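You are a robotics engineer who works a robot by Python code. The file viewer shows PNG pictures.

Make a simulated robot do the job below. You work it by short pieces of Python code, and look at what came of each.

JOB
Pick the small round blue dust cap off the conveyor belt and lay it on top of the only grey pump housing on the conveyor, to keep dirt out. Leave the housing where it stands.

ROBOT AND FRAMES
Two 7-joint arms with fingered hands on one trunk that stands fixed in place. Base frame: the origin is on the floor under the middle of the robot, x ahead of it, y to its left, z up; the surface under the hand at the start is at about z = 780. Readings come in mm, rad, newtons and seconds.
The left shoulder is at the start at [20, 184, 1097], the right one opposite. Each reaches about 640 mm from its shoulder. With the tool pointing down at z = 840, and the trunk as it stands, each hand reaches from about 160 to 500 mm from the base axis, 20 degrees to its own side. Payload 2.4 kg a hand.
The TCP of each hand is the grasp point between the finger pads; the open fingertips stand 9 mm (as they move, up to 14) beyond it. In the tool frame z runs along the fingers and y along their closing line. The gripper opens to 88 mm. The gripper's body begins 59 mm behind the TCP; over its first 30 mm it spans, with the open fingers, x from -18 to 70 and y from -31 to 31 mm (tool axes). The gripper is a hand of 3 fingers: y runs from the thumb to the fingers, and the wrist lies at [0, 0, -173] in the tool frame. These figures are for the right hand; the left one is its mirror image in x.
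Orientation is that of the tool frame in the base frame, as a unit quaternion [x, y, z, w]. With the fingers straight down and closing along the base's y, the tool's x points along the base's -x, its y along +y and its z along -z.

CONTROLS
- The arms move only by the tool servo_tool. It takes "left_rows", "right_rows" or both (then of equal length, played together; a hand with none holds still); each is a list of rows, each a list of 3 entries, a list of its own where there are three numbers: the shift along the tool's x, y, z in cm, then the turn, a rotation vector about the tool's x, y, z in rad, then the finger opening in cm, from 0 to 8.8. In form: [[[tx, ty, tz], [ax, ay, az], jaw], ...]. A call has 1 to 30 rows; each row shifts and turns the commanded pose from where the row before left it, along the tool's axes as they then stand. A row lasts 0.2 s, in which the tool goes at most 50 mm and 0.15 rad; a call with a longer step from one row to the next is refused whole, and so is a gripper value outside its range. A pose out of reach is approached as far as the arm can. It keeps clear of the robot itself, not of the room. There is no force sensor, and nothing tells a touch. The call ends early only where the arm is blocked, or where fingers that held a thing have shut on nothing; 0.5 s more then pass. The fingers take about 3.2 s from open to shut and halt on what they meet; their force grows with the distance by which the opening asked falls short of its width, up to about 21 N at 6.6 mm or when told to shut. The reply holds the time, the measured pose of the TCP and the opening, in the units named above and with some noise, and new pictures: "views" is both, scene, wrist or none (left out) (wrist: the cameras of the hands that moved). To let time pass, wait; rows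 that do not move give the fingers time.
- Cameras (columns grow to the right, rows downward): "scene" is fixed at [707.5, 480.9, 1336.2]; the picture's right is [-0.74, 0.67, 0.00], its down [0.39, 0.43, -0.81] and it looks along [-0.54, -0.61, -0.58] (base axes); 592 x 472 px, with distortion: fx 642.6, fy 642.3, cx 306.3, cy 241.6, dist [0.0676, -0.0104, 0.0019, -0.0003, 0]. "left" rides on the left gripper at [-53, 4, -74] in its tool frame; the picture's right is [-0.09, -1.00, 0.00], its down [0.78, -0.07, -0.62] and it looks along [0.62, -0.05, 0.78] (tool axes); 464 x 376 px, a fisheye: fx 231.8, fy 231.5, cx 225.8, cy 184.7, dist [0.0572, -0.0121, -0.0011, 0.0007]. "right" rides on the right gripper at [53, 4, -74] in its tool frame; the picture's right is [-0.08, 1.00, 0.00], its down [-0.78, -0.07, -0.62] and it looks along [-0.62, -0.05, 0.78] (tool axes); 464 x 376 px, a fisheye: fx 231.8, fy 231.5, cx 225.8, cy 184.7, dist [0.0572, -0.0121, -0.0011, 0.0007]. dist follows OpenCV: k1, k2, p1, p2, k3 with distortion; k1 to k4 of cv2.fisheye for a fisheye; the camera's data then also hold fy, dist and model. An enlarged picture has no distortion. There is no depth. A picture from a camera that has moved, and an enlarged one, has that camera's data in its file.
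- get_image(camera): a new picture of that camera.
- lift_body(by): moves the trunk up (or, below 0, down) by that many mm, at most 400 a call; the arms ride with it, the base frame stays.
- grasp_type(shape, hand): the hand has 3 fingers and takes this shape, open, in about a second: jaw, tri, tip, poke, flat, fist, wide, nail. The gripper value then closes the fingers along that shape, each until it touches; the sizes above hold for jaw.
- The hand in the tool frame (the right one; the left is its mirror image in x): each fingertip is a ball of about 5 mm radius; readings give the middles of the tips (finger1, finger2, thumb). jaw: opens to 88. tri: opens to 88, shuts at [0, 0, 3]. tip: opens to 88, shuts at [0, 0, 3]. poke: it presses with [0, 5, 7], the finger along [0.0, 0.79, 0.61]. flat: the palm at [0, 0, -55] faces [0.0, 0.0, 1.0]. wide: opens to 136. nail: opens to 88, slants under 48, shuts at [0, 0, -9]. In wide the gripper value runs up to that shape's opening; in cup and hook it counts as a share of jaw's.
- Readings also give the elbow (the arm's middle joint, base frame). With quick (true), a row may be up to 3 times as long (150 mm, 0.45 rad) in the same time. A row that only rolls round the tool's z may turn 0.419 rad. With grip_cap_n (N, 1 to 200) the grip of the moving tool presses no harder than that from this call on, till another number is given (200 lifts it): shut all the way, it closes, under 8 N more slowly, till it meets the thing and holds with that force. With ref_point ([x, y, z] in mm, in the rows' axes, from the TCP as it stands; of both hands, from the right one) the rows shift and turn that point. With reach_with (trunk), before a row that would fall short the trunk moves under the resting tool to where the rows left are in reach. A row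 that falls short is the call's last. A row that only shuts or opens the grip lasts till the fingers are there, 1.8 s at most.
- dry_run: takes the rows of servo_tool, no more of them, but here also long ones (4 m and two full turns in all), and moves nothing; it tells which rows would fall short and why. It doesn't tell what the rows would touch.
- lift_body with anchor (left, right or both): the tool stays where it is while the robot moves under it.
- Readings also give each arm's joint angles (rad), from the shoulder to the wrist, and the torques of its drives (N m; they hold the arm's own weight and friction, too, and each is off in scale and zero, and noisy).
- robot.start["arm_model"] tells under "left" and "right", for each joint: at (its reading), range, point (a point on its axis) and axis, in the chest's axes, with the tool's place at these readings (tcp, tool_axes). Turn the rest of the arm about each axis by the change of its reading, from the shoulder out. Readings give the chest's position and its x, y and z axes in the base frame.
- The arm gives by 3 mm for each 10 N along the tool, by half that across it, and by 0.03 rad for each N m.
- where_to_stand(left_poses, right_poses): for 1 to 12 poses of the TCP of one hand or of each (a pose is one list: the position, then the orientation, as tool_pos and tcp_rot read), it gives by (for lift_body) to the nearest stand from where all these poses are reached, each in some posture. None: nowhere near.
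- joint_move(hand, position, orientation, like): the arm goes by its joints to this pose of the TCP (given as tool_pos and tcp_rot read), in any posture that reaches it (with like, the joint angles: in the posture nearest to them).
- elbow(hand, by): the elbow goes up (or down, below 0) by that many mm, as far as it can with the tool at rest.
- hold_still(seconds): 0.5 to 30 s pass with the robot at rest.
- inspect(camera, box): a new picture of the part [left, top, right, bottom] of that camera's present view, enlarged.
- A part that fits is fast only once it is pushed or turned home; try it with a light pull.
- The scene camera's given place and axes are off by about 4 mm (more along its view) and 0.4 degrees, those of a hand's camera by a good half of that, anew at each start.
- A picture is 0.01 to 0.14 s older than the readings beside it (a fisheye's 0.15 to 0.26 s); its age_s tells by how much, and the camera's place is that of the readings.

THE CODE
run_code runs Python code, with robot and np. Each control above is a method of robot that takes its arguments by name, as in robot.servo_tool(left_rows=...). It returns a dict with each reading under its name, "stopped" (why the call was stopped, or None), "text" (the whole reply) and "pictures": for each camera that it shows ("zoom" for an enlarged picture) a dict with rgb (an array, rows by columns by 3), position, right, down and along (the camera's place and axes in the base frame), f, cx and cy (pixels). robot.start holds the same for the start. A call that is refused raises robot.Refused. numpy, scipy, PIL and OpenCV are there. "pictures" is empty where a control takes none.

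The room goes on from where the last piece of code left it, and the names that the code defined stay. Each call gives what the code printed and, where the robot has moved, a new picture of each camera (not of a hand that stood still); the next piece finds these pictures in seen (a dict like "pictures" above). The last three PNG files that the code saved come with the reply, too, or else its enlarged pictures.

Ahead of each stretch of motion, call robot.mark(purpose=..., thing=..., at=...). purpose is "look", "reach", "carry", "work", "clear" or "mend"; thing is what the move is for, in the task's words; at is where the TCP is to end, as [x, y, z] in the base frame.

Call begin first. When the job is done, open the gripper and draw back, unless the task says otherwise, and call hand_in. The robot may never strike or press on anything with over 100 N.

Request:
begin()

```text
The code runs in /workdir/runs/start0.
t: 0.0
left_tool_pos: [279.4, 166.7, 1057.3]
left_tcp_rot: [0.0, 1.0, 0.0, -0.001]
left_gripper_width: 87.8
left_shape: jaw
left_fingertips: [[-7.6, 49.4, 2.7], [7.9, 49.5, 2.2], [0.7, -50.0, 3.2]]
left_joint angles: [2.63, 0.73, 0.829, 2.004, 2.269, 1.386, -0.656]
left_joint torques: [4.26, -1.81, 2.27, -2.01, -0.05, 0.03, -0.02]
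left_elbow: [126.5, 328.8, 1252.6]
right_tool_pos: [349.6, -95.8, 1078.7]
right_tcp_rot: [0.0, 1.0, 0.001, 0.0]
right_gripper_width: 88.3
right_shape: jaw
right_fingertips: [[8.0, 49.0, 4.2], [-8.5, 49.5, 4.0], [0.2, -49.5, 3.1]]
right_joint angles: [2.637, 0.098, 0.503, 1.482, -0.328, -1.264, -1.056]
right_joint torques: [5.68, 0.45, 0.97, -1.74, 0.02, 0.0, 0.01]
right_elbow: [158.6, -193.7, 1291.9]
trunk travel left (down, up): [-310.0, 520.0]
chest position: [-0.6, -0.3, 1096.2]
chest axes: [[1.0, 0.0, -0.0002], [0.0, 1.0, -0.0001], [0.0002, 0.0001, 1.0]]
at 0 s; pictures: scene, right, left
```

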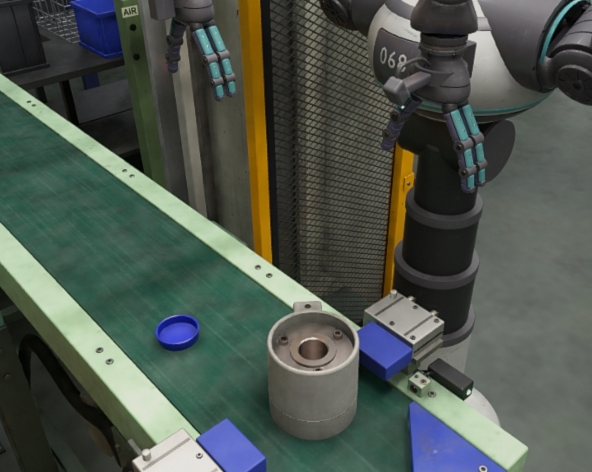

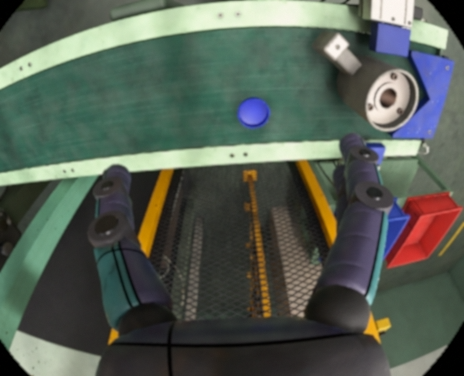

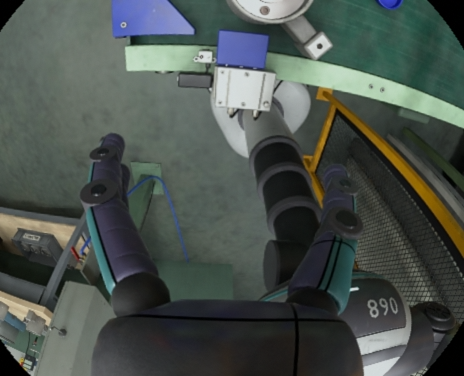

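```python
import numpy as np, cv2
from PIL import Image
print(robot.start.keys())
for k,v in robot.start['pictures'].items():
    print(k,{a:b for a,b in v.items() if a!='rgb'})
print(robot.start['arm_model'])
z1=robot.inspect(camera='scene',box=[140,295,220,365])
z2=robot.inspect(camera='scene',box=[240,285,400,445])
z3=robot.inspect(camera='right',box=[300,20,440,150])
for z in (z1,z2,z3):
    print(z['text']); print({a:b for a,b in z['pictures']['zoom'].items() if a!='rgb'}, z['pictures']['zoom']['rgb'].shape)
```

```text
dict_keys(['stopped', 'text', 't', 'left_tool_pos', 'left_tcp_rot', 'left_gripper_width', 'left_shape', 'left_fingertips', 'left_joint angles', 'left_joint torques', 'left_elbow', 'right_tool_pos', 'right_tcp_rot', 'right_gripper_width', 'right_shape', 'right_fingertips', 'right_joint angles', 'right_joint torques', 'right_elbow', 'trunk travel left (down, up)', 'chest position', 'chest axes', 'pictures', 'arm_model'])
scene {'position': array([ 707.5,  480.9, 1336.2]), 'right': array([-0.744 ,  0.6682,  0.    ]), 'down': array([ 0.3873,  0.4313, -0.8149]), 'along': array([-0.5445, -0.6063, -0.5797]), 'f': 642.6, 'cx': 306.3, 'cy': 241.6, 'fy': 642.3, 'dist': array([ 0.0676, -0.0104,  0.0019, -0.0003,  0.    ]), 'model': 'radial', 'age_s': 0.042}
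right {'position': array([ 295.9,  -90.3, 1152.2]), 'right': array([ 8.550e-02,  9.963e-01, -2.000e-04]), 'down': array([ 0.7813, -0.0669,  0.6206]), 'along': array([ 0.6182, -0.0532, -0.7841]), 'f': 231.8, 'cx': 225.8, 'cy': 184.7, 'fy': 231.5, 'dist': array([ 0.0572, -0.0121, -0.0011,  0.0007]), 'model': 'fisheye', 'age_s': 0.183}
left {'position': array([ 331.6,  171. , 1130.8]), 'right': array([ 0.0839, -0.9965,  0.0011]), 'down': array([-0.7808, -0.065 ,  0.6215]), 'along': array([-0.6192, -0.0529, -0.7834]), 'f': 231.8, 'cx': 225.8, 'cy': 184.7, 'fy': 231.5, 'dist': array([ 0.0572, -0.0121, -0.0011,  0.0007]), 'model': 'fisheye', 'age_s': 0.161}
{'left': {'at': [2.63091, 0.72885, 0.82833, 2.00329, 2.26875, 1.38527, -0.65694], 'range': [[-1.15192, 2.96706], [-0.40143, 2.56563], [-2.56563, 2.56563], [0.03491, 2.51327], [-2.86234, 2.86234], [-2.00713, 2.00713], [-3.00197, 3.00197]], 'point': [[19.7, 123.1, 0.2], [19.7, 184.3, 0.2], [45.9, 232.0, 47.0], [128.6, 329.2, 158.5], [188.9, 284.0, 162.1], [279.0, 167.2, 134.4], [279.1, 167.1, 79.4]], 'axis': [[0.0, -1.0, -0.0001], [-0.8725, 0.0, 0.4885], [-0.3644, -0.666, -0.6509], [0.4229, 0.5044, -0.7529], [-0.6005, 0.7781, 0.184], [0.7917, 0.6109, 0.0003], [-0.0005, 0.0001, 1.0]], 'slides': [False, False, False, False, False, False, False], 'tcp': [279.1, 167.1, -38.7], 'tool_axes': [[-1.0, -0.0002, -0.0005], [-0.0002, 1.0, -0.0001], [0.0005, -0.0001, -1.0]]}, 'right': {'at': [2.63772, 0.09791, 0.50318, 1.48109, -0.32865, -1.26379, -1.0561], 'range': [[-1.15192, 2.96706], [-0.40143, 2.56563], [-2.56563, 2.56563], [0.03491, 2.51327], [-2.86234, 2.86234], [-2.00713, 2.00713], [-3.00197, 3.00197]], 'point': [[19.7, -123.2, 0.2], [19.7, -184.4, 0.2], [54.2, -191.4, 62.8], [155.3, -195.2, 198.7], [224.7, -165.7, 201.0], [349.3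, -95.3, 155.7], [349.3, -95.3, 100.7]], 'axis': [[0.0, -1.0, -0.0001], [0.8758, 0.0, -0.4827], [0.4804, -0.0977, 0.8716], [-0.381, 0.8719, 0.3077], [0.8298, 0.4692, -0.302], [0.4922, -0.8705, 0.0], [0.0002, 0.0001, -1.0]], 'slides': [False, False, False, False, False, False, False], 'tcp': [349.3, -95.2, -17.4], 'tool_axes': [[-1.0, 0.0, -0.0002], [0.0, 1.0, 0.0001], [0.0002, 0.0001, -1.0]]}}
6.83 times; it has an f, cx and cy of its own
{'position': array([ 707.5,  480.9, 1336.2]), 'right': array([-0.744 ,  0.6682,  0.    ]), 'down': array([ 0.3873,  0.4313, -0.8149]), 'along': array([-0.5445, -0.6063, -0.5797]), 'f': 4385.8, 'cx': 1153.5, 'cy': -362.4, 'age_s': 0.042} (476, 592, 3)
3.00 times; it has an f, cx and cy of its own
{'position': array([ 707.5,  480.9, 1336.2]), 'right': array([-0.744 ,  0.6682,  0.    ]), 'down': array([ 0.3873,  0.4313, -0.8149]), 'along': array([-0.5445, -0.6063, -0.5797]), 'f': 1930.3, 'cx': 255.0, 'cy': -130.2, 'age_s': 0.042} (476, 592, 3)
1.59 times; it has an f, cx and cy of its own
{'position': array([ 295.9,  -90.3, 1152.2]), 'right': array([ 8.550e-02,  9.963e-01, -2.000e-04]), 'down': array([ 0.7813, -0.0669,  0.6206]), 'along': array([ 0.6182, -0.0532, -0.7841]), 'f': 368.3, 'cx': -122.4, 'cy': 486.1, 'age_s': 0.183} (464, 464, 3)
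at 0 s; pictures: 002_zoom.png, 003_zoom.png, 004_zoom.png
```

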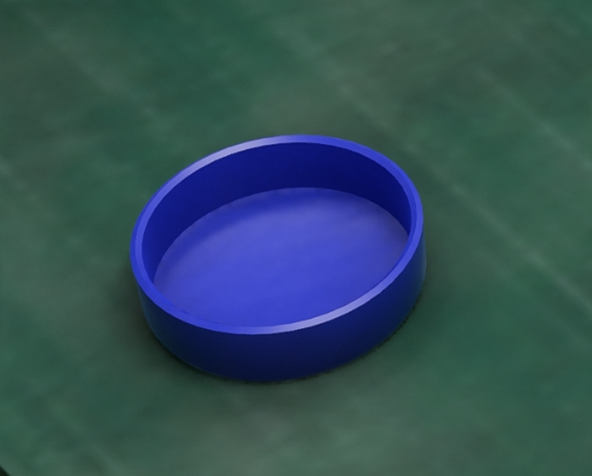

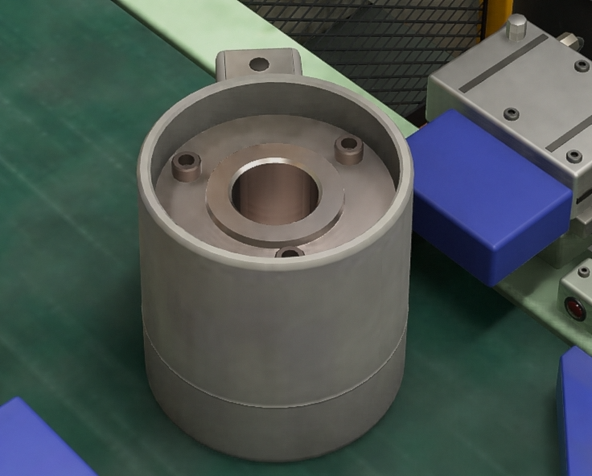

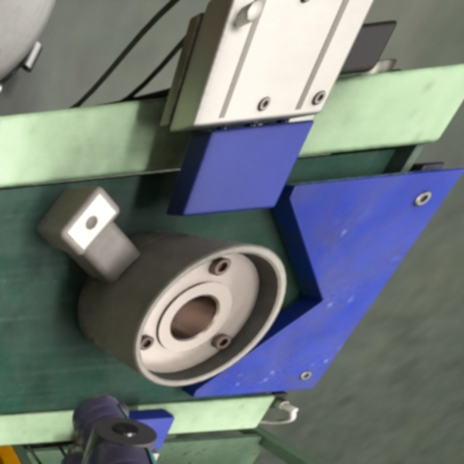

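```python
z4=robot.inspect(camera='right',box=[228,88,280,138])
z5=robot.inspect(camera='right',box=[355,60,430,140])
z6=robot.inspect(camera='scene',box=[265,298,365,385])
z7=robot.inspect(camera='left',box=[215,0,345,70])
Z={i+1:z['pictures']['zoom'] for i,z in enumerate((z1,z2,z3,z4,z5,z6,z7))}
for i in (4,5,6,7): print({a:b for a,b in Z[i].items() if a!='rgb'}, Z[i]['rgb'].shape)
for i in (4,5,6): Image.fromarray(Z[i]['rgb']).save(f'z{i}.png')
```

```text
{'position': array([ 295.9,  -90.3, 1152.2]), 'right': array([ 8.550e-02,  9.963e-01, -2.000e-04]), 'down': array([ 0.7813, -0.0669,  0.6206]), 'along': array([ 0.6182, -0.0532, -0.7841]), 'f': 1731.0, 'cx': 7.2, 'cy': 795.1, 'age_s': 0.183} (464, 464, 3)
{'position': array([ 295.9,  -90.3, 1152.2]), 'right': array([ 8.550e-02,  9.963e-01, -2.000e-04]), 'down': array([ 0.7813, -0.0669,  0.6206]), 'along': array([ 0.6182, -0.0532, -0.7841]), 'f': 683.6, 'cx': -422.8, 'cy': 576.1, 'age_s': 0.183} (464, 464, 3)
{'position': array([ 707.5,  480.9, 1336.2]), 'right': array([-0.744 ,  0.6682,  0.    ]), 'down': array([ 0.3873,  0.4313, -0.8149]), 'along': array([-0.5445, -0.6063, -0.5797]), 'f': 3539.5, 'cx': 248.1, 'cy': -310.6, 'age_s': 0.042} (476, 592, 3)
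{'position': array([ 331.6,  171. , 1130.8]), 'right': array([ 0.0839, -0.9965,  0.0011]), 'down': array([-0.7808, -0.065 ,  0.6215]), 'along': array([-0.6192, -0.0529, -0.7834]), 'f': 611.2, 'cx': 34.9, 'cy': 727.2, 'age_s': 0.161} (464, 464, 3)
at 0 s; pictures: z4.png, z5.png, z6.png
```

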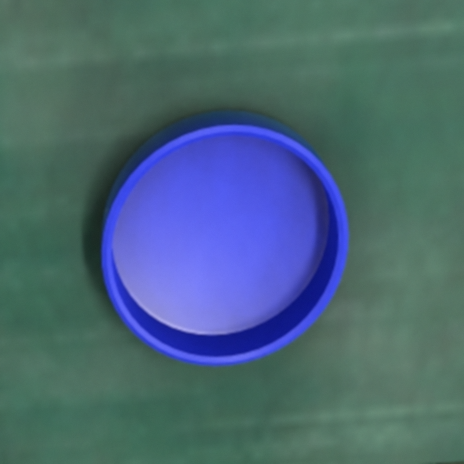

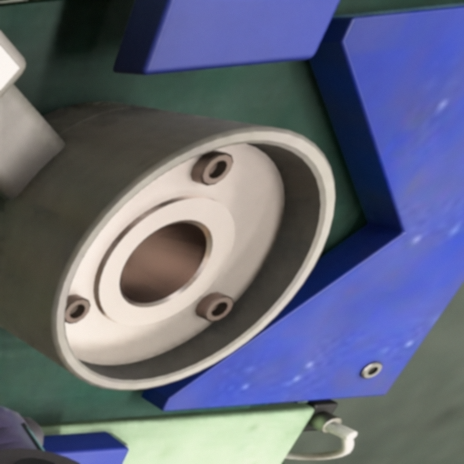

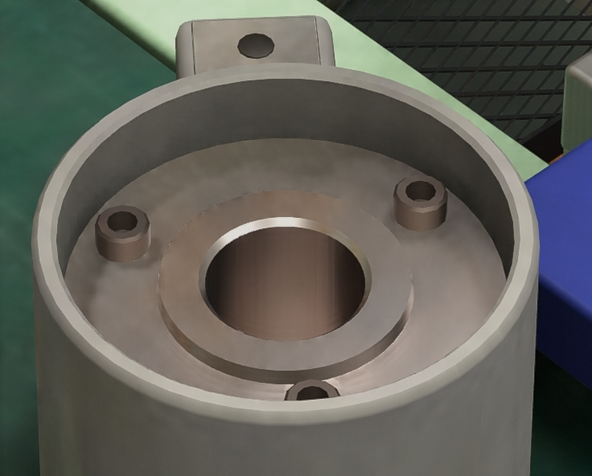

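```python
from scipy.optimize import least_squares
def ray(P,u,v):
    m=P.get('model')
    if m=='fisheye':
        K=np.array([[P['f'],0,P['cx']],[0,P['fy'],P['cy']],[0,0,1.]])
        x,y=cv2.fisheye.undistortPoints(np.array([[[u,v]]],float),K,np.array(P['dist'],float))[0,0]
    elif m=='radial':
        K=np.array([[P['f'],0,P['cx']],[0,P['fy'],P['cy']],[0,0,1.]])
        x,y=cv2.undistortPoints(np.array([[[u,v]]],float),K,np.array(P['dist'],float))[0,0]
    else:
        x,y=(u-P['cx'])/P['f'],(v-P['cy'])/P['f']
    d=x*P['right']+y*P['down']+P['along']; return d/np.linalg.norm(d)
def onz(P,u,v,z):
    d=ray(P,u,v); return P['position']+d*(z-P['position'][2])/d[2]
def proj(P,X):
    X=np.atleast_2d(X)-P['position']
    c=np.stack([X@P['right'],X@P['down'],X@P['along']],1)
    m=P.get('model')
    if m=='fisheye':
        r=np.hypot(c[:,0],c[:,1]); th=np.arctan2(r,c[:,2]); k=P['dist']
        td=th*(1+k[0]*th**2+k[1]*th**4+k[2]*th**6+k[3]*th**8)
        return np.stack([P['f']*td*c[:,0]/r+P['cx'],P['fy']*td*c[:,1]/r+P['cy']],1)
    if m=='radial':
        K=np.array([[P['f'],0,P['cx']],[0,P['fy'],P['cy']],[0,0,1.]])
        return cv2.projectPoints(c,np.zeros(3),np.zeros(3),K,np.array(P['dist'],float))[0][:,0]
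    return np.stack([P['f']*c[:,0]/c[:,2]+P['cx'],P['f']*c[:,1]/c[:,2]+P['cy']],1)
def tri(obs):
    A=np.zeros((3,3));b=np.zeros(3)
    for P,u,v in obs:
        d=ray(P,u,v);M=np.eye(3)-np.outer(d,d);A+=M;b+=M@P['position']
    X=np.linalg.solve(A,b)
    return X,[np.linalg.norm(np.cross(X-P['position'],ray(P,u,v))) for P,u,v in obs]
def circ(P,pts,z):
    Q=np.array([onz(P,u,v,z)[:2] for u,v in pts])
    r=least_squares(lambda p:np.hypot(*(Q-p[:2]).T)-p[2],[*Q.mean(0),20])
    return r.x.round(1),np.abs(r.fun).max().round(2)
cap_s=[(131,250),(424,220),(295,135),(250,334),(200,157),(165,305),(380,288),(390,163)]
cap_r=[(102,250),(349,240),(230,125),(220,365),(140,160),(312,328),(135,330),(315,158)]
for z in (780,785,790,793,795,800): print('cap',z,circ(Z[1],cap_s,z),circ(Z[4],cap_r,z))
capb=[(150,326),(200,370),(260,381),(330,370),(390,335),(425,280)]
for z in (775,780,785): print('capbottom',z,circ(Z[1],capb,z))
rim_s=[(32,245),(540,245),(285,63),(285,425),(100,118),(470,118),(100,360),(470,362)]
rim_r=[(54,320),(335,195),(260,127),(125,390),(140,185),(260,325)]
for z in (870,880,890,900,910): print('rim',z,circ(Z[6],rim_s,z),circ(Z[5],rim_r,z))
print('bore',tri([(Z[6],285,279),(Z[5],166,263)]))
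print('screwA',tri([(Z[6],121,221),(Z[5],76,310)]))
print('screwB',tri([(Z[6],421,190),(Z[5],217,169)]))
print('screwC',tri([(Z[6],312,394),(Z[5],219,309)]))
print('lug',tri([(Z[6],256,45),(Z[3],91,222)]))
```

```text
cap 780 (array([430.7, -68.6,  26.3]), np.float64(0.53)) (array([441.4, -54.8,  27. ]), np.float64(0.69))
cap 785 (array([433.1, -63.6,  26.1]), np.float64(0.53)) (array([439.5, -55.3,  26.7]), np.float64(0.68))
cap 790 (array([435.6, -58.7,  25.8]), np.float64(0.52)) (array([437.5, -55.8,  26.3]), np.float64(0.67))
cap 793 (array([437.1, -55.7,  25.7]), np.float64(0.52)) (array([436.3, -56.1,  26.1]), np.float64(0.66))
cap 795 (array([438.1, -53.8,  25.6]), np.float64(0.52)) (array([435.5, -56.3,  25.9]), np.float64(0.66))
cap 800 (array([440.6, -48.8,  25.4]), np.float64(0.51)) (array([433.6, -56.7,  25.6]), np.float64(0.65))
capbottom 775 (array([434.3, -61. ,  25.4]), np.float64(0.16))
capbottom 780 (array([436.8, -56.2,  25.2]), np.float64(0.16))
capbottom 785 (array([439.2, -51.4,  25. ]), np.float64(0.16))
rim 870 (array([381.2, 128.1,  47.4]), np.float64(0.94)) (array([388.8, 140.1,  46.9]), np.float64(1.64))
rim 880 (array([388.2, 135.6,  46.4]), np.float64(0.92)) (array([385.5, 131.9,  45.2]), np.float64(1.59))
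rim 890 (array([395.2, 143.2,  45.4]), np.float64(0.9)) (array([382.2, 123.8,  43.6]), np.float64(1.53))
rim 900 (array([402.2, 150.8,  44.4]), np.float64(0.88)) (array([378.9, 115.6,  41.9]), np.float64(1.47))
rim 910 (array([409.2, 158.3,  43.3]), np.float64(0.86)) (array([375.6, 107.4,  40.2]), np.float64(1.41))
bore (array([385.9685327 , 133.82724903, 865.19606127]), [np.float64(0.46184331756477004), np.float64(0.4618433175649198)])
screwA (array([400.53669931, 103.63968468, 867.6614851 ]), [np.float64(0.2743453921019234), np.float64(0.2743453921019378)])
screwB (array([353.25912609, 135.77377999, 868.32240559]), [np.float64(0.06581248904413359), np.float64(0.06581248904428576)])
screwC (array([404.48482001, 160.53075854, 868.65579707]), [np.float64(0.0036171547884176407), np.float64(0.0036171547884579253)])
lug (array([323.78383302,  56.60269775, 836.12698103]), [np.float64(0.3035204137348282), np.float64(0.30352041373481486)])
at 0 s; pictures: none, as the robot has not moved
```

```python
from scipy.spatial.transform import Rotation as Rot, Slerp
def circle(c,r,n=90):
    a=np.linspace(0,2*np.pi,n,endpoint=False); return np.stack([c[0]+r*np.cos(a),c[1]+r*np.sin(a),np.full(n,c[2])],1)
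def overlay(P,cs,s=2):
    im=cv2.resize(P['rgb'],None,fx=s,fy=s,interpolation=cv2.INTER_CUBIC).copy()
    for c,r in cs:
        for u,v in proj(P,circle(c,r)): cv2.circle(im,(int((u+.5)*s),int((v+.5)*s)),1,(255,40,0),-1)
    return im
boss=[(159,280),(413,275),(286,190),(286,371),(200,345),(375,342)]
print('boss',circ(Z[6],boss,865.2))
inner=[(53,250),(520,245),(285,79),(285,400),(120,358),(455,357)]
for z in (876,878,880):print('inner rim',z,circ(Z[6],inner,z))
floor=[(285,138),(180,158),(100,212),(390,160),(480,228),(507,278)]
for z in (858,860,862,864):print('floor',z,circ(Z[6],floor,z))
H=np.array([386.2,133.6]);C=np.array([436.8,-56.0])
Image.fromarray(overlay(Z[6],[([*H,865.2],23.5),([*H,878],42.8),([*H,877],46.3)])).save('o1.png')
Image.fromarray(overlay(Z[1],[([*C,792.5],25.4),([*C,780],25.2)])).save('o2.png')
R0=Rot.from_quat([0,1,0,0])
def ori(yaw,lean): # lean: fingers point outward along yaw direction
    return Rot.from_euler('z',yaw,degrees=True)*Rot.from_euler('y',-lean,degrees=True)*R0
print(ori(0,12).as_matrix().round(2))
def rows_from(p0,r0,poses):
    rows=[];p=np.array(p0,float);r=r0
    for q,s,j in poses:
        rows.append([(r.inv().apply(np.array(q)-p)/10).tolist(),(r.inv()*s).as_rotvec().tolist(),float(j)]);p=np.array(q,float);r=s
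    return rows
p0=np.array(robot.start['right_tool_pos']);r0=Rot.from_quat(robot.start['right_tcp_rot'])
for lean in (0,8,10,12,15):
    poses=[([*C,850],ori(15,lean),6.6),([*C,794],ori(15,lean),6.6),([*C,900],ori(15,lean),6.6),([*H,920],ori(48,lean),6.6),([*H,879],ori(48,lean),6.6)]
    print(lean,robot.dry_run(right_rows=rows_from(p0,r0,poses))['text'])
```

```text
boss (array([386. , 133.4,  23.5]), np.float64(0.36))
inner rim 876 (array([385.6, 132.9,  42.7]), np.float64(1.18))
inner rim 878 (array([387. , 134.4,  42.6]), np.float64(1.18))
inner rim 880 (array([388.4, 135.9,  42.4]), np.float64(1.17))
floor 858 (array([383.5, 130.6,  41.6]), np.float64(0.51))
floor 860 (array([384.8, 132.1,  41.4]), np.float64(0.51))
floor 862 (array([386.2, 133.5,  41.2]), np.float64(0.51))
floor 864 (array([387.5, 135. ,  41. ]), np.float64(0.5))
[[-0.98  0.    0.21]
 [ 0.    1.    0.  ]
 [-0.21  0.   -0.98]]
0 right hand would fall short: row 4, 5 (row 4: joint 2 at its end (1 is at the shoulder); short by 68.0 mm and 0.192 rad; no clear posture reaches the last pose from here; it does with the tool turned by [0.384, -0.349, 0.0] rad about the base axes; with reach_with the robot looks for a place from which the rows are in reach)
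right fingertips at the last pose, as now bent (base frame): [[344.0, 161.0, 875.0], [355.0, 172.0, 875.0], [423.0, 100.0, 876.0]]
8 right hand would fall short: row 4, 5 (row 4: joint 2 at its end (1 is at the shoulder); short by 18.0 mm and 0.052 rad; no clear posture reaches the last pose from here; it does with the tool turned by [0.192, -0.175, 0.0] rad about the base axes; with reach_with the robot looks for a place from which the rows are in reach)
right fingertips at the last pose, as now bent (base frame): [[345.0, 161.0, 874.0], [355.0, 173.0, 876.0], [424.0, 101.0, 876.0]]
10 right hand would fall short: row 5 (row 5: joint 2 at its end (1 is at the shoulder); short by 11.0 mm and 0.0 rad; the last pose is in reach with the trunk moved by -50.0 mm; with reach_with the robot looks for a place from which the rows are in reach)
right fingertips at the last pose, as now bent (base frame): [[345.0, 161.0, 873.0], [356.0, 173.0, 876.0], [424.0, 101.0, 876.0]]
12 every row is in reach
right fingertips at the last pose, as now bent (base frame): [[345.0, 161.0, 873.0], [356.0, 173.0, 876.0], [424.0, 101.0, 876.0]]
15 every row is in reach
right fingertips at the last pose, as now bent (base frame): [[345.0, 162.0, 873.0], [356.0, 173.0, 877.0], [424.0, 101.0, 876.0]]
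at 0 s; pictures: scene, o1.png, o2.png
```

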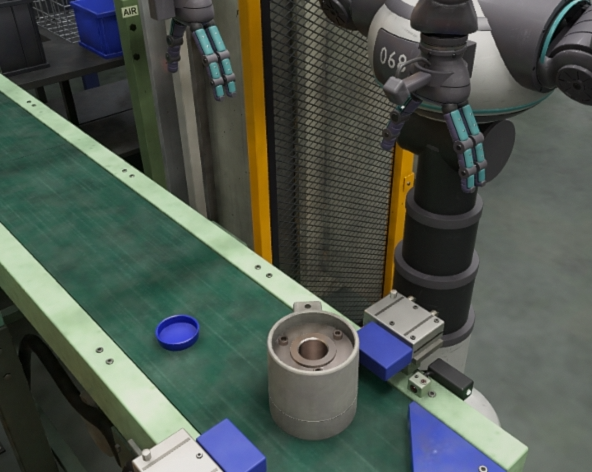

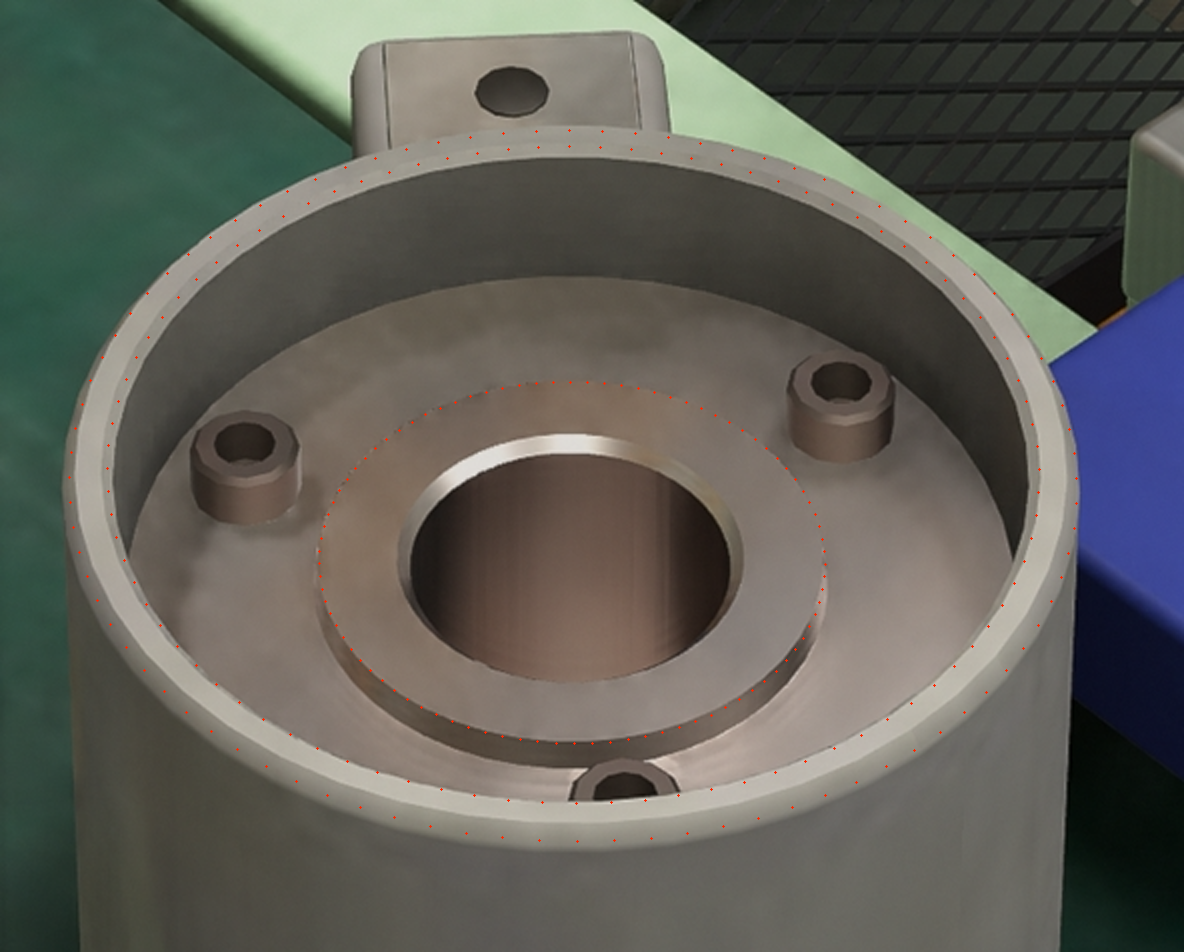

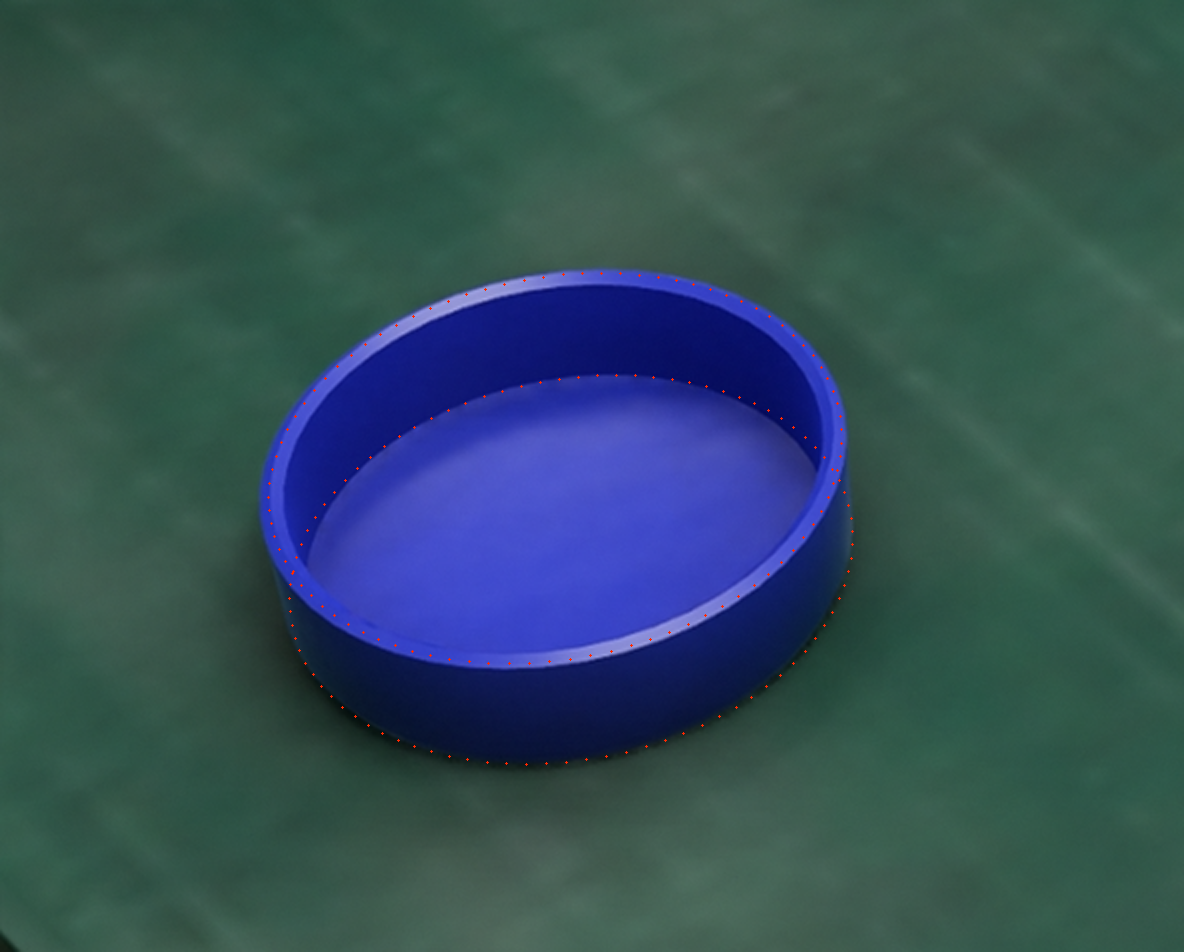

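```python
pl=np.array(robot.start['left_tool_pos']);rl=Rot.from_quat(robot.start['left_tcp_rot'])
for yaw in (-30,-45):
  for lean in (10,12,14,16,18,20):
    poses=[([*C,850],ori(yaw,lean),6.6),([*C,794],ori(yaw,lean),6.6),([*C,900],ori(yaw,lean),6.6),([*H,920],ori(3,lean),6.6),([*H,879],ori(3,lean),6.6)]
    print(yaw,lean,robot.dry_run(left_rows=rows_from(pl,rl,poses))['text'].split('\n')[0])
for lean in (0,6,8,10,12):
    print(lean,'L',robot.where_to_stand(left_poses=[[*C,794,*ori(-30,lean).as_quat()],[*H,879,*ori(3,lean).as_quat()]])['text'])
    print(lean,'R',robot.where_to_stand(right_poses=[[*C,794,*ori(15,lean).as_quat()],[*H,879,*ori(48,lean).as_quat()]])['text'])
z=robot.inspect(camera='scene',box=[350,0,550,200])
z=robot.inspect(camera='scene',box=[145,0,265,110])
```

```text
-30 10 left hand would fall short: row 2 (row 2: joint 2 at its end (1 is at the shoulder); short by 19.0 mm and 0.0 rad; another posture of the arm reaches the last pose; with reach_with the robot looks for a place from which the rows are in reach)
-30 12 every row is in reach
-30 14 every row is in reach
-30 16 left hand would fall short: row 3 (row 3: the arm would meet the other arm; short by 12.0 mm and 0.0 rad; another posture of the arm reaches the last pose; with reach_with the robot looks for a place from which the rows are in reach)
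-30 18 left hand would fall short: row 3 (row 3: the arm would meet the other arm; short by 13.0 mm and 0.0 rad; another posture of the arm reaches the last pose; with reach_with the robot looks for a place from which the rows are in reach)
-30 20 left hand would fall short: row 3 (row 3: the arm would meet the other arm; short by 15.0 mm and 0.0 rad; another posture of the arm reaches the last pose; with reach_with the robot looks for a place from which the rows are in reach)
-45 10 left hand would fall short: row 2 (row 2: joint 2 at its end (1 is at the shoulder); short by 24.0 mm and 0.0 rad; another posture of the arm reaches the last pose; with reach_with the robot looks for a place from which the rows are in reach)
-45 12 every row is in reach
-45 14 every row is in reach
-45 16 every row is in reach
-45 18 every row is in reach
-45 20 every row is in reach
0 L by: None
0 R by: None
6 L by: None
6 R by: None
8 L by: None
8 R by: None
10 L by: None
10 R by: None
12 L by: None
12 R by: None
at 0 s; pictures: scene, 037_zoom.png, 038_zoom.png
```

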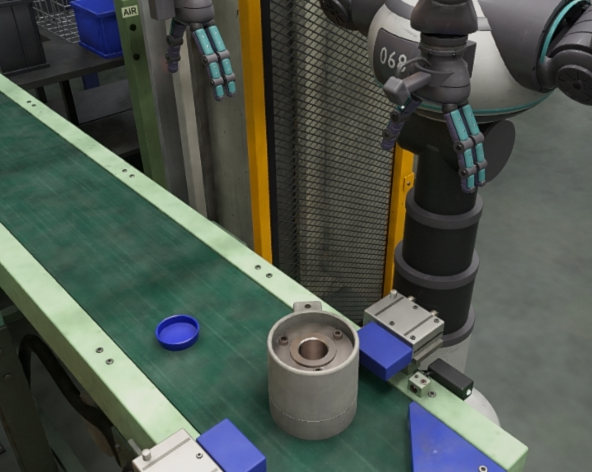

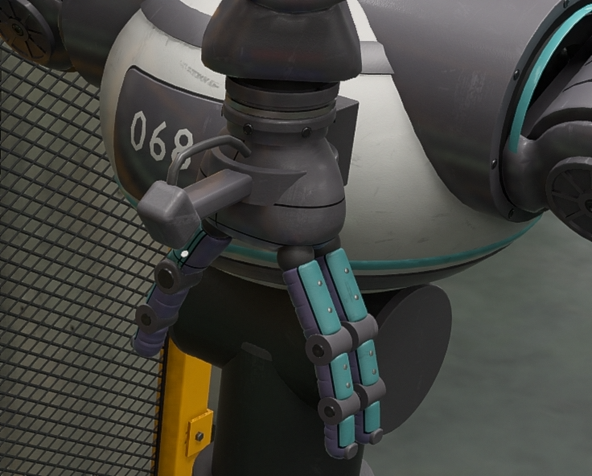

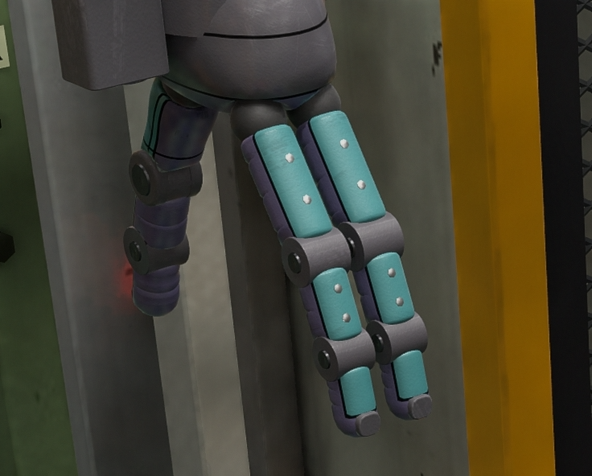

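```python
def seg(pa,ra,pb,rb,n,ja,jb,ease=False):
    S=Slerp([0,1],Rot.concatenate([ra,rb]));out=[]
    for i in range(1,n+1):
        t=i/n; s=t*t*(3-2*t) if ease else t
        out.append((np.array(pa,float)+(np.array(pb,float)-pa)*s,S(s),ja+(jb-ja)*t))
    return out
for lean in (12,13,14,15):
  for yp in (20,35):
    for m in (0,5):
        Hm=H+m*np.array([.7,.7])
        a,b=ori(yp,lean),ori(48,lean)
        poses=seg(p0,r0,[*C,840],a,7,8.8,6.6)+seg([*C,840],a,[*C,794],a,2,6.6,6.6)+seg([*C,794],a,[430,-35,885],a,3,5,5)+seg([430,-35,885],a,[*Hm,912],b,8,5,5)+seg([*Hm,912],b,[*Hm,877],b,3,5,5)+seg([*Hm,877],b,[*Hm,915],b,2,5.6,5.6)+seg([*Hm,915],b,[370,30,960],ori(30,lean),4,5.6,5.6)
        print(lean,yp,m,robot.dry_run(right_rows=rows_from(p0,r0,poses))['text'].split('\n')[0])
```

```text
12 20 0 every row is in reach
12 20 5 right hand would fall short: row 23 (row 23: joint 2 at its end (1 is at the shoulder); short by 12.0 mm and 0.0 rad; another posture of the arm reaches the last pose; with reach_with the robot looks for a place from which the rows are in reach)
12 35 0 every row is in reach
12 35 5 right hand would fall short: row 23 (row 23: joint 2 at its end (1 is at the shoulder); short by 10.0 mm and 0.0 rad; another posture of the arm reaches the last pose; with reach_with the robot looks for a place from which the rows are in reach)
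13 20 0 every row is in reach
13 20 5 every row is in reach
13 35 0 every row is in reach
13 35 5 every row is in reach
14 20 0 every row is in reach
14 20 5 every row is in reach
14 35 0 every row is in reach
14 35 5 every row is in reach
15 20 0 every row is in reach
15 20 5 every row is in reach
15 35 0 every row is in reach
15 35 5 every row is in reach
at 0 s; pictures: scene
```

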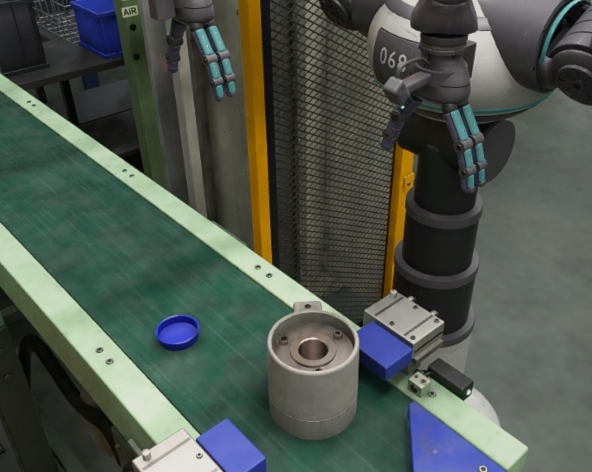

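```python
LEAN=14
Ra=ori(30,LEAN);Rb=ori(48,LEAN)
tipoff=np.array([0,0,7.])
pre=np.array([*C,822])-Ra.apply(tipoff)
def show(r):
    print(r['stopped'],{k:r[k] for k in ('t','right_tool_pos','right_tcp_rot','right_gripper_width','right_fingertips','right_joint angles','chest position')})
    print('tips base',(np.array(r['right_tool_pos'])+Rot.from_quat(r['right_tcp_rot']).apply(np.array(r['right_fingertips']))).round(1))
robot.mark(purpose='reach',thing='blue dust cap',at=pre.round(1).tolist())
r1=robot.servo_tool(right_rows=rows_from(p0,r0,seg(p0,r0,pre,Ra,11,8.8,6.2,ease=True)),views='both')
show(r1);print(pre,Ra.as_quat())
cmd=(pre,Ra)
Image.fromarray(overlay(r1['pictures']['right'],[([*C,792.5],25.7)])).save('o1.png')
```

```text
None {'t': 2.6, 'right_tool_pos': [434.8, -57.9, 829.2], 'right_tcp_rot': [-0.256, 0.959, 0.031, 0.116], 'right_gripper_width': 58.1, 'right_fingertips': [[7.6, 33.6, 4.3], [-7.9, 34.2, 3.9], [0.1, -32.9, 2.2]], 'right_joint angles': [1.861, -0.038, 0.435, 1.223, -0.667, -0.524, -1.41], 'chest position': [-0.6, -0.3, 1096.2]}
tips base [[412.5 -31.9 823.2]
 [425.2 -24.  827.3]
 [451.6 -86.2 827. ]]
[435.33342645 -56.84672663 828.79207008] [-0.25688985  0.95872596  0.03154211  0.11771675]
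at 3 s; pictures: scene, right, o1.png
```

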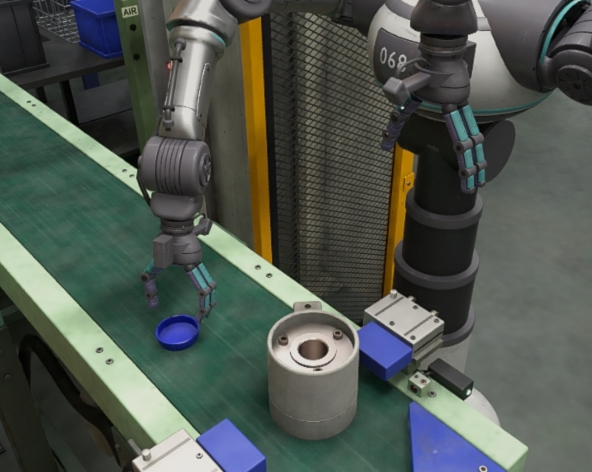

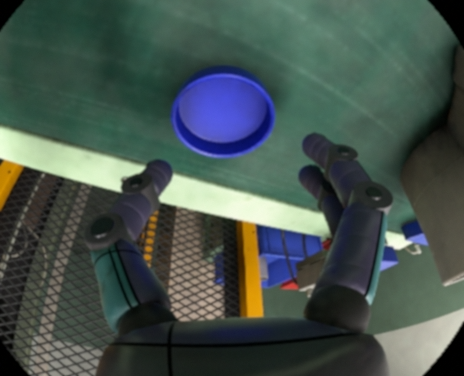

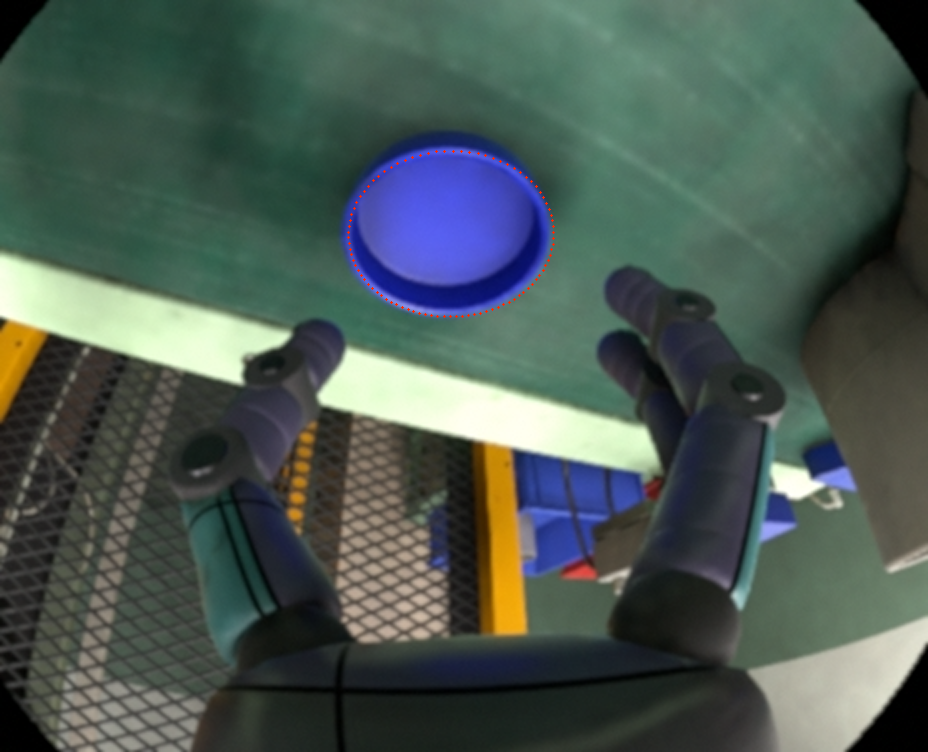

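```python
g=robot.get_image(camera='right');print(g['text']);print(g.keys())
za=robot.inspect(camera='right',box=[135,40,345,210])['pictures']['zoom']
zb=robot.inspect(camera='scene',box=[125,255,235,360])['pictures']['zoom']
def tips(r): return np.array(r['right_tool_pos'])+Rot.from_quat(r['right_tcp_rot']).apply(np.array(r['right_fingertips']))
def ov2(P,cs,pts,s=2):
    im=overlay(P,cs,s)
    for u,v in proj(P,pts): cv2.drawMarker(im,(int((u+.5)*s),int((v+.5)*s)),(255,255,0),cv2.MARKER_CROSS,12,1)
    return Image.fromarray(im)
ov2(za,[([*C,792.5],25.7),([*C,780],25.4)],tips(r1)).save('o1.png')
ov2(zb,[([*C,792.5],25.7)],tips(r1)).save('o2.png')
```

```text
taken
dict_keys(['stopped', 'text', 'taken', 'pictures'])
at 3 s; pictures: o1.png, o2.png
```

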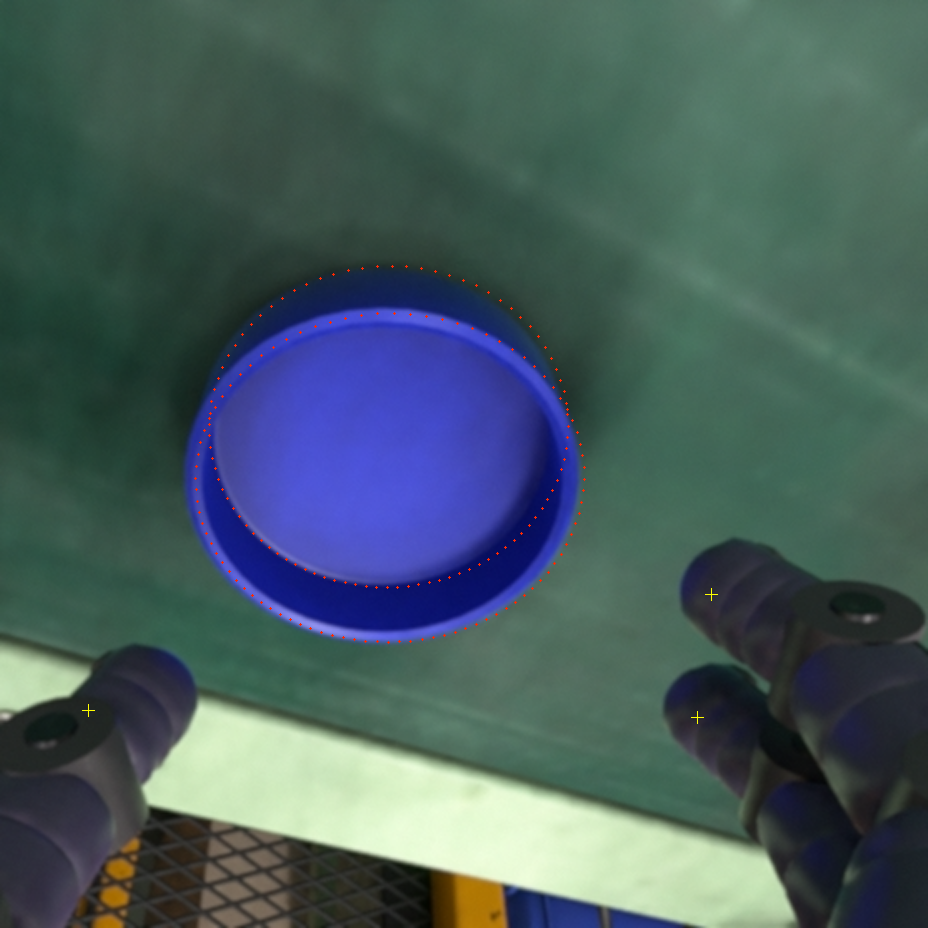

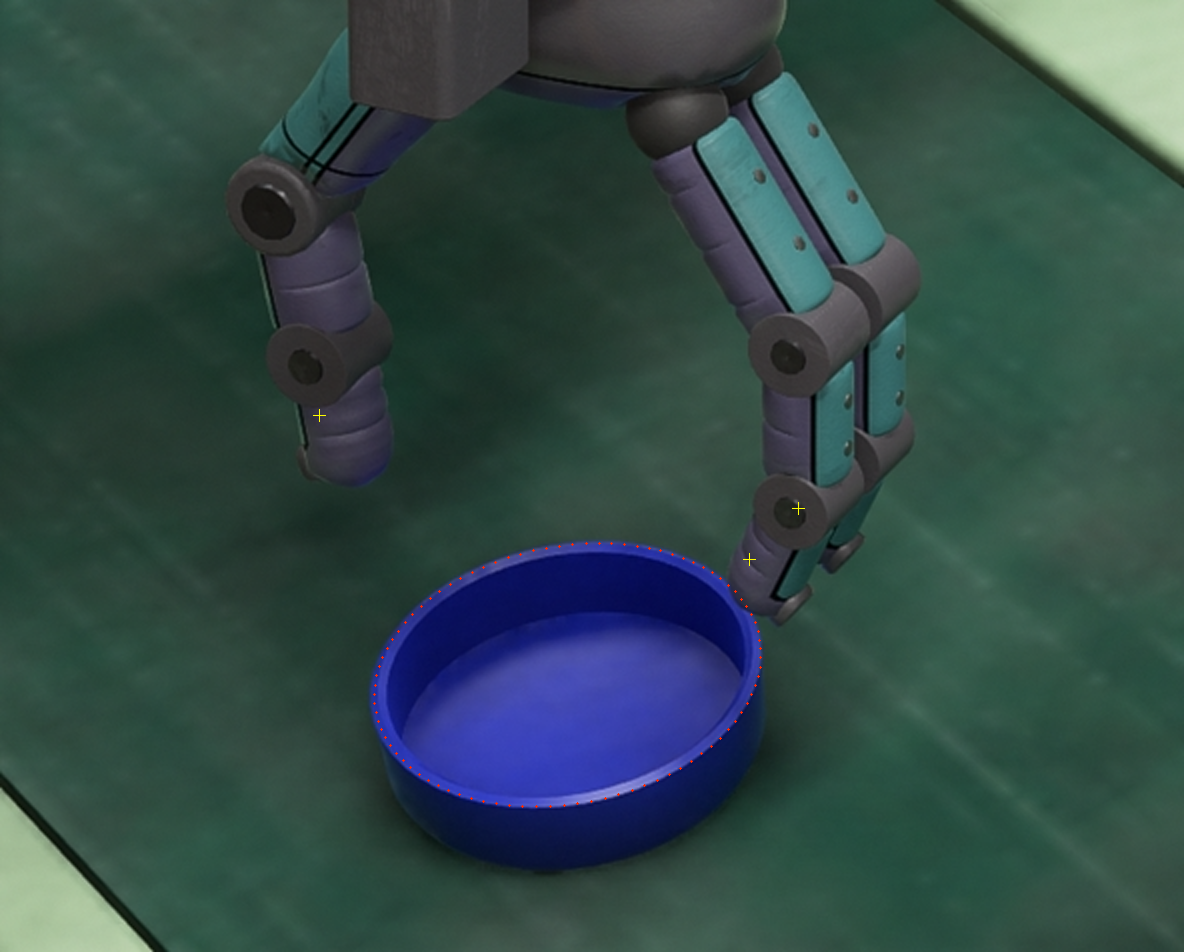

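```python
d=robot.dry_run(right_rows=[[[0,0,0],[0,0,0],6.2]]);print(d['text']);print(d.keys())
h=lambda u,v:(u/2-.5,v/2-.5)
Rm=Rot.from_quat(r1['right_tcp_rot']);pm=np.array(r1['right_tool_pos'])
for n,a,b in (('thumb',(143,697),(350,447)),('f2',(712,710),(765,580)),('f1',(735,592),(817,530))):
    X,e=tri([(za,*h(*a)),(zb,*h(*b))]);print(n,X.round(1),np.round(e,1),Rm.inv().apply(X-pm).round(1))
for n,a,x in (('thumb',(143,697),0),('f2',(712,710),-8),('f1',(735,592),8)):
    o=Rm.inv().apply(za['position']-pm);dd=Rm.inv().apply(ray(za,*h(*a)));print(n,(o+dd*(x-o[0])/dd[0]).round(1))
cap_a=[h(*p) for p in [(185,475),(581,470),(385,307),(385,643),(250,350),(520,349),(240,592),(525,592)]]
for z in (790,792,793,794,796): print(z,circ(za,cap_a,z),circ(Z[4],cap_r,z),circ(Z[1],cap_s,z))
print({a:b for a,b in za.items() if a!='rgb'});print({a:b for a,b in r1['pictures']['right'].items() if a!='rgb'})
```

```text
every row is in reach
right fingertips at the last pose, as now bent (base frame): [[412.0, -31.0, 823.0], [426.0, -23.0, 827.0], [453.0, -86.0, 826.0]]
dict_keys(['stopped', 'text', 'every row is in reach', 'right fingertips at the last pose, as now bent (base frame)', 'pictures'])
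thumb [450.5 -81.1 824.1] [0. 0.] [ -0.8 -27.9   5.4]
f2 [425.  -21.3 825.3] [0.1 0.1] [-8.6 36.6  6.1]
f1 [412.3 -28.5 821.6] [0. 0.] [ 6.5 36.7  6.2]
thumb [  0.  -27.4   4.3]
f2 [-8.  36.2  5.3]
f1 [ 8.  35.7  3.7]
790 (array([438.5, -56.1,  26.9]), np.float64(0.23)) (array([437.5, -55.8,  26.3]), np.float64(0.67)) (array([435.6, -58.7,  25.8]), np.float64(0.52))
792 (array([437.2, -56.8,  26.3]), np.float64(0.22)) (array([436.7, -56. ,  26.1]), np.float64(0.67)) (array([436.6, -56.7,  25.7]), np.float64(0.52))
793 (array([436.5, -57.1,  26.1]), np.float64(0.22)) (array([436.3, -56.1,  26.1]), np.float64(0.66)) (array([437.1, -55.7,  25.7]), np.float64(0.52))
794 (array([435.8, -57.4,  25.8]), np.float64(0.22)) (array([435.9, -56.2,  26. ]), np.float64(0.66)) (array([437.6, -54.8,  25.6]), np.float64(0.52))
796 (array([434.5, -58. ,  25.2]), np.float64(0.21)) (array([435.2, -56.3,  25.9]), np.float64(0.66)) (array([438.6, -52.8,  25.5]), np.float64(0.52))
{'position': array([373.7, -86.9, 886.9]), 'right': array([-0.4214,  0.9066,  0.0178]), 'down': array([0.5632, 0.2463, 0.7889]), 'along': array([ 0.7108,  0.3425, -0.6144]), 'f': 421.8, 'cx': 195.8, 'cy': 369.6, 'age_s': 0.211}
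{'position': array([373.7, -86.9, 886.9]), 'right': array([-0.4214,  0.9066,  0.0178]), 'down': array([0.5632, 0.2463, 0.7889]), 'along': array([ 0.7108,  0.3425, -0.6144]), 'f': 231.8, 'cx': 225.8, 'cy': 184.7, 'fy': 231.5, 'dist': array([ 0.0572, -0.0121, -0.0011,  0.0007]), 'model': 'fisheye', 'age_s': 0.211}
at 3 s; pictures: scene
```

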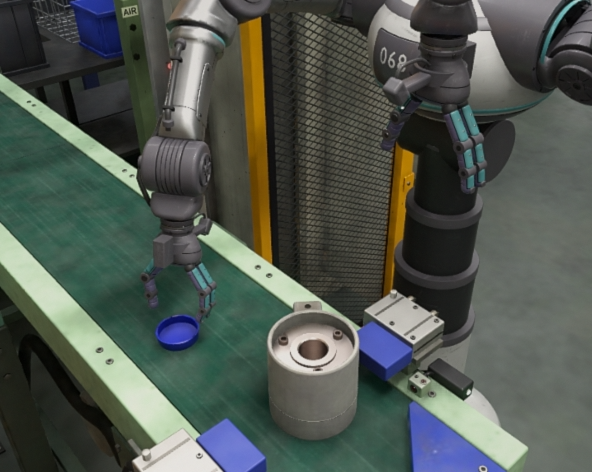

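```python
s=robot.start
im=ov2(s['pictures']['right'],[],tips(s),4).crop((300,440,1650,900));im.save('o1.png')
im=ov2(g['pictures']['right'],[],tips(r1),4).crop((300,440,1650,900));im.save('o2.png')
ov2(z['pictures']['zoom'] if isinstance(z,dict) else s['pictures']['scene'],[],tips(s),6).crop((900,100,1600,700)).save('o3.png')
```

```text
at 3 s; pictures: o1.png, o2.png, o3.png
```

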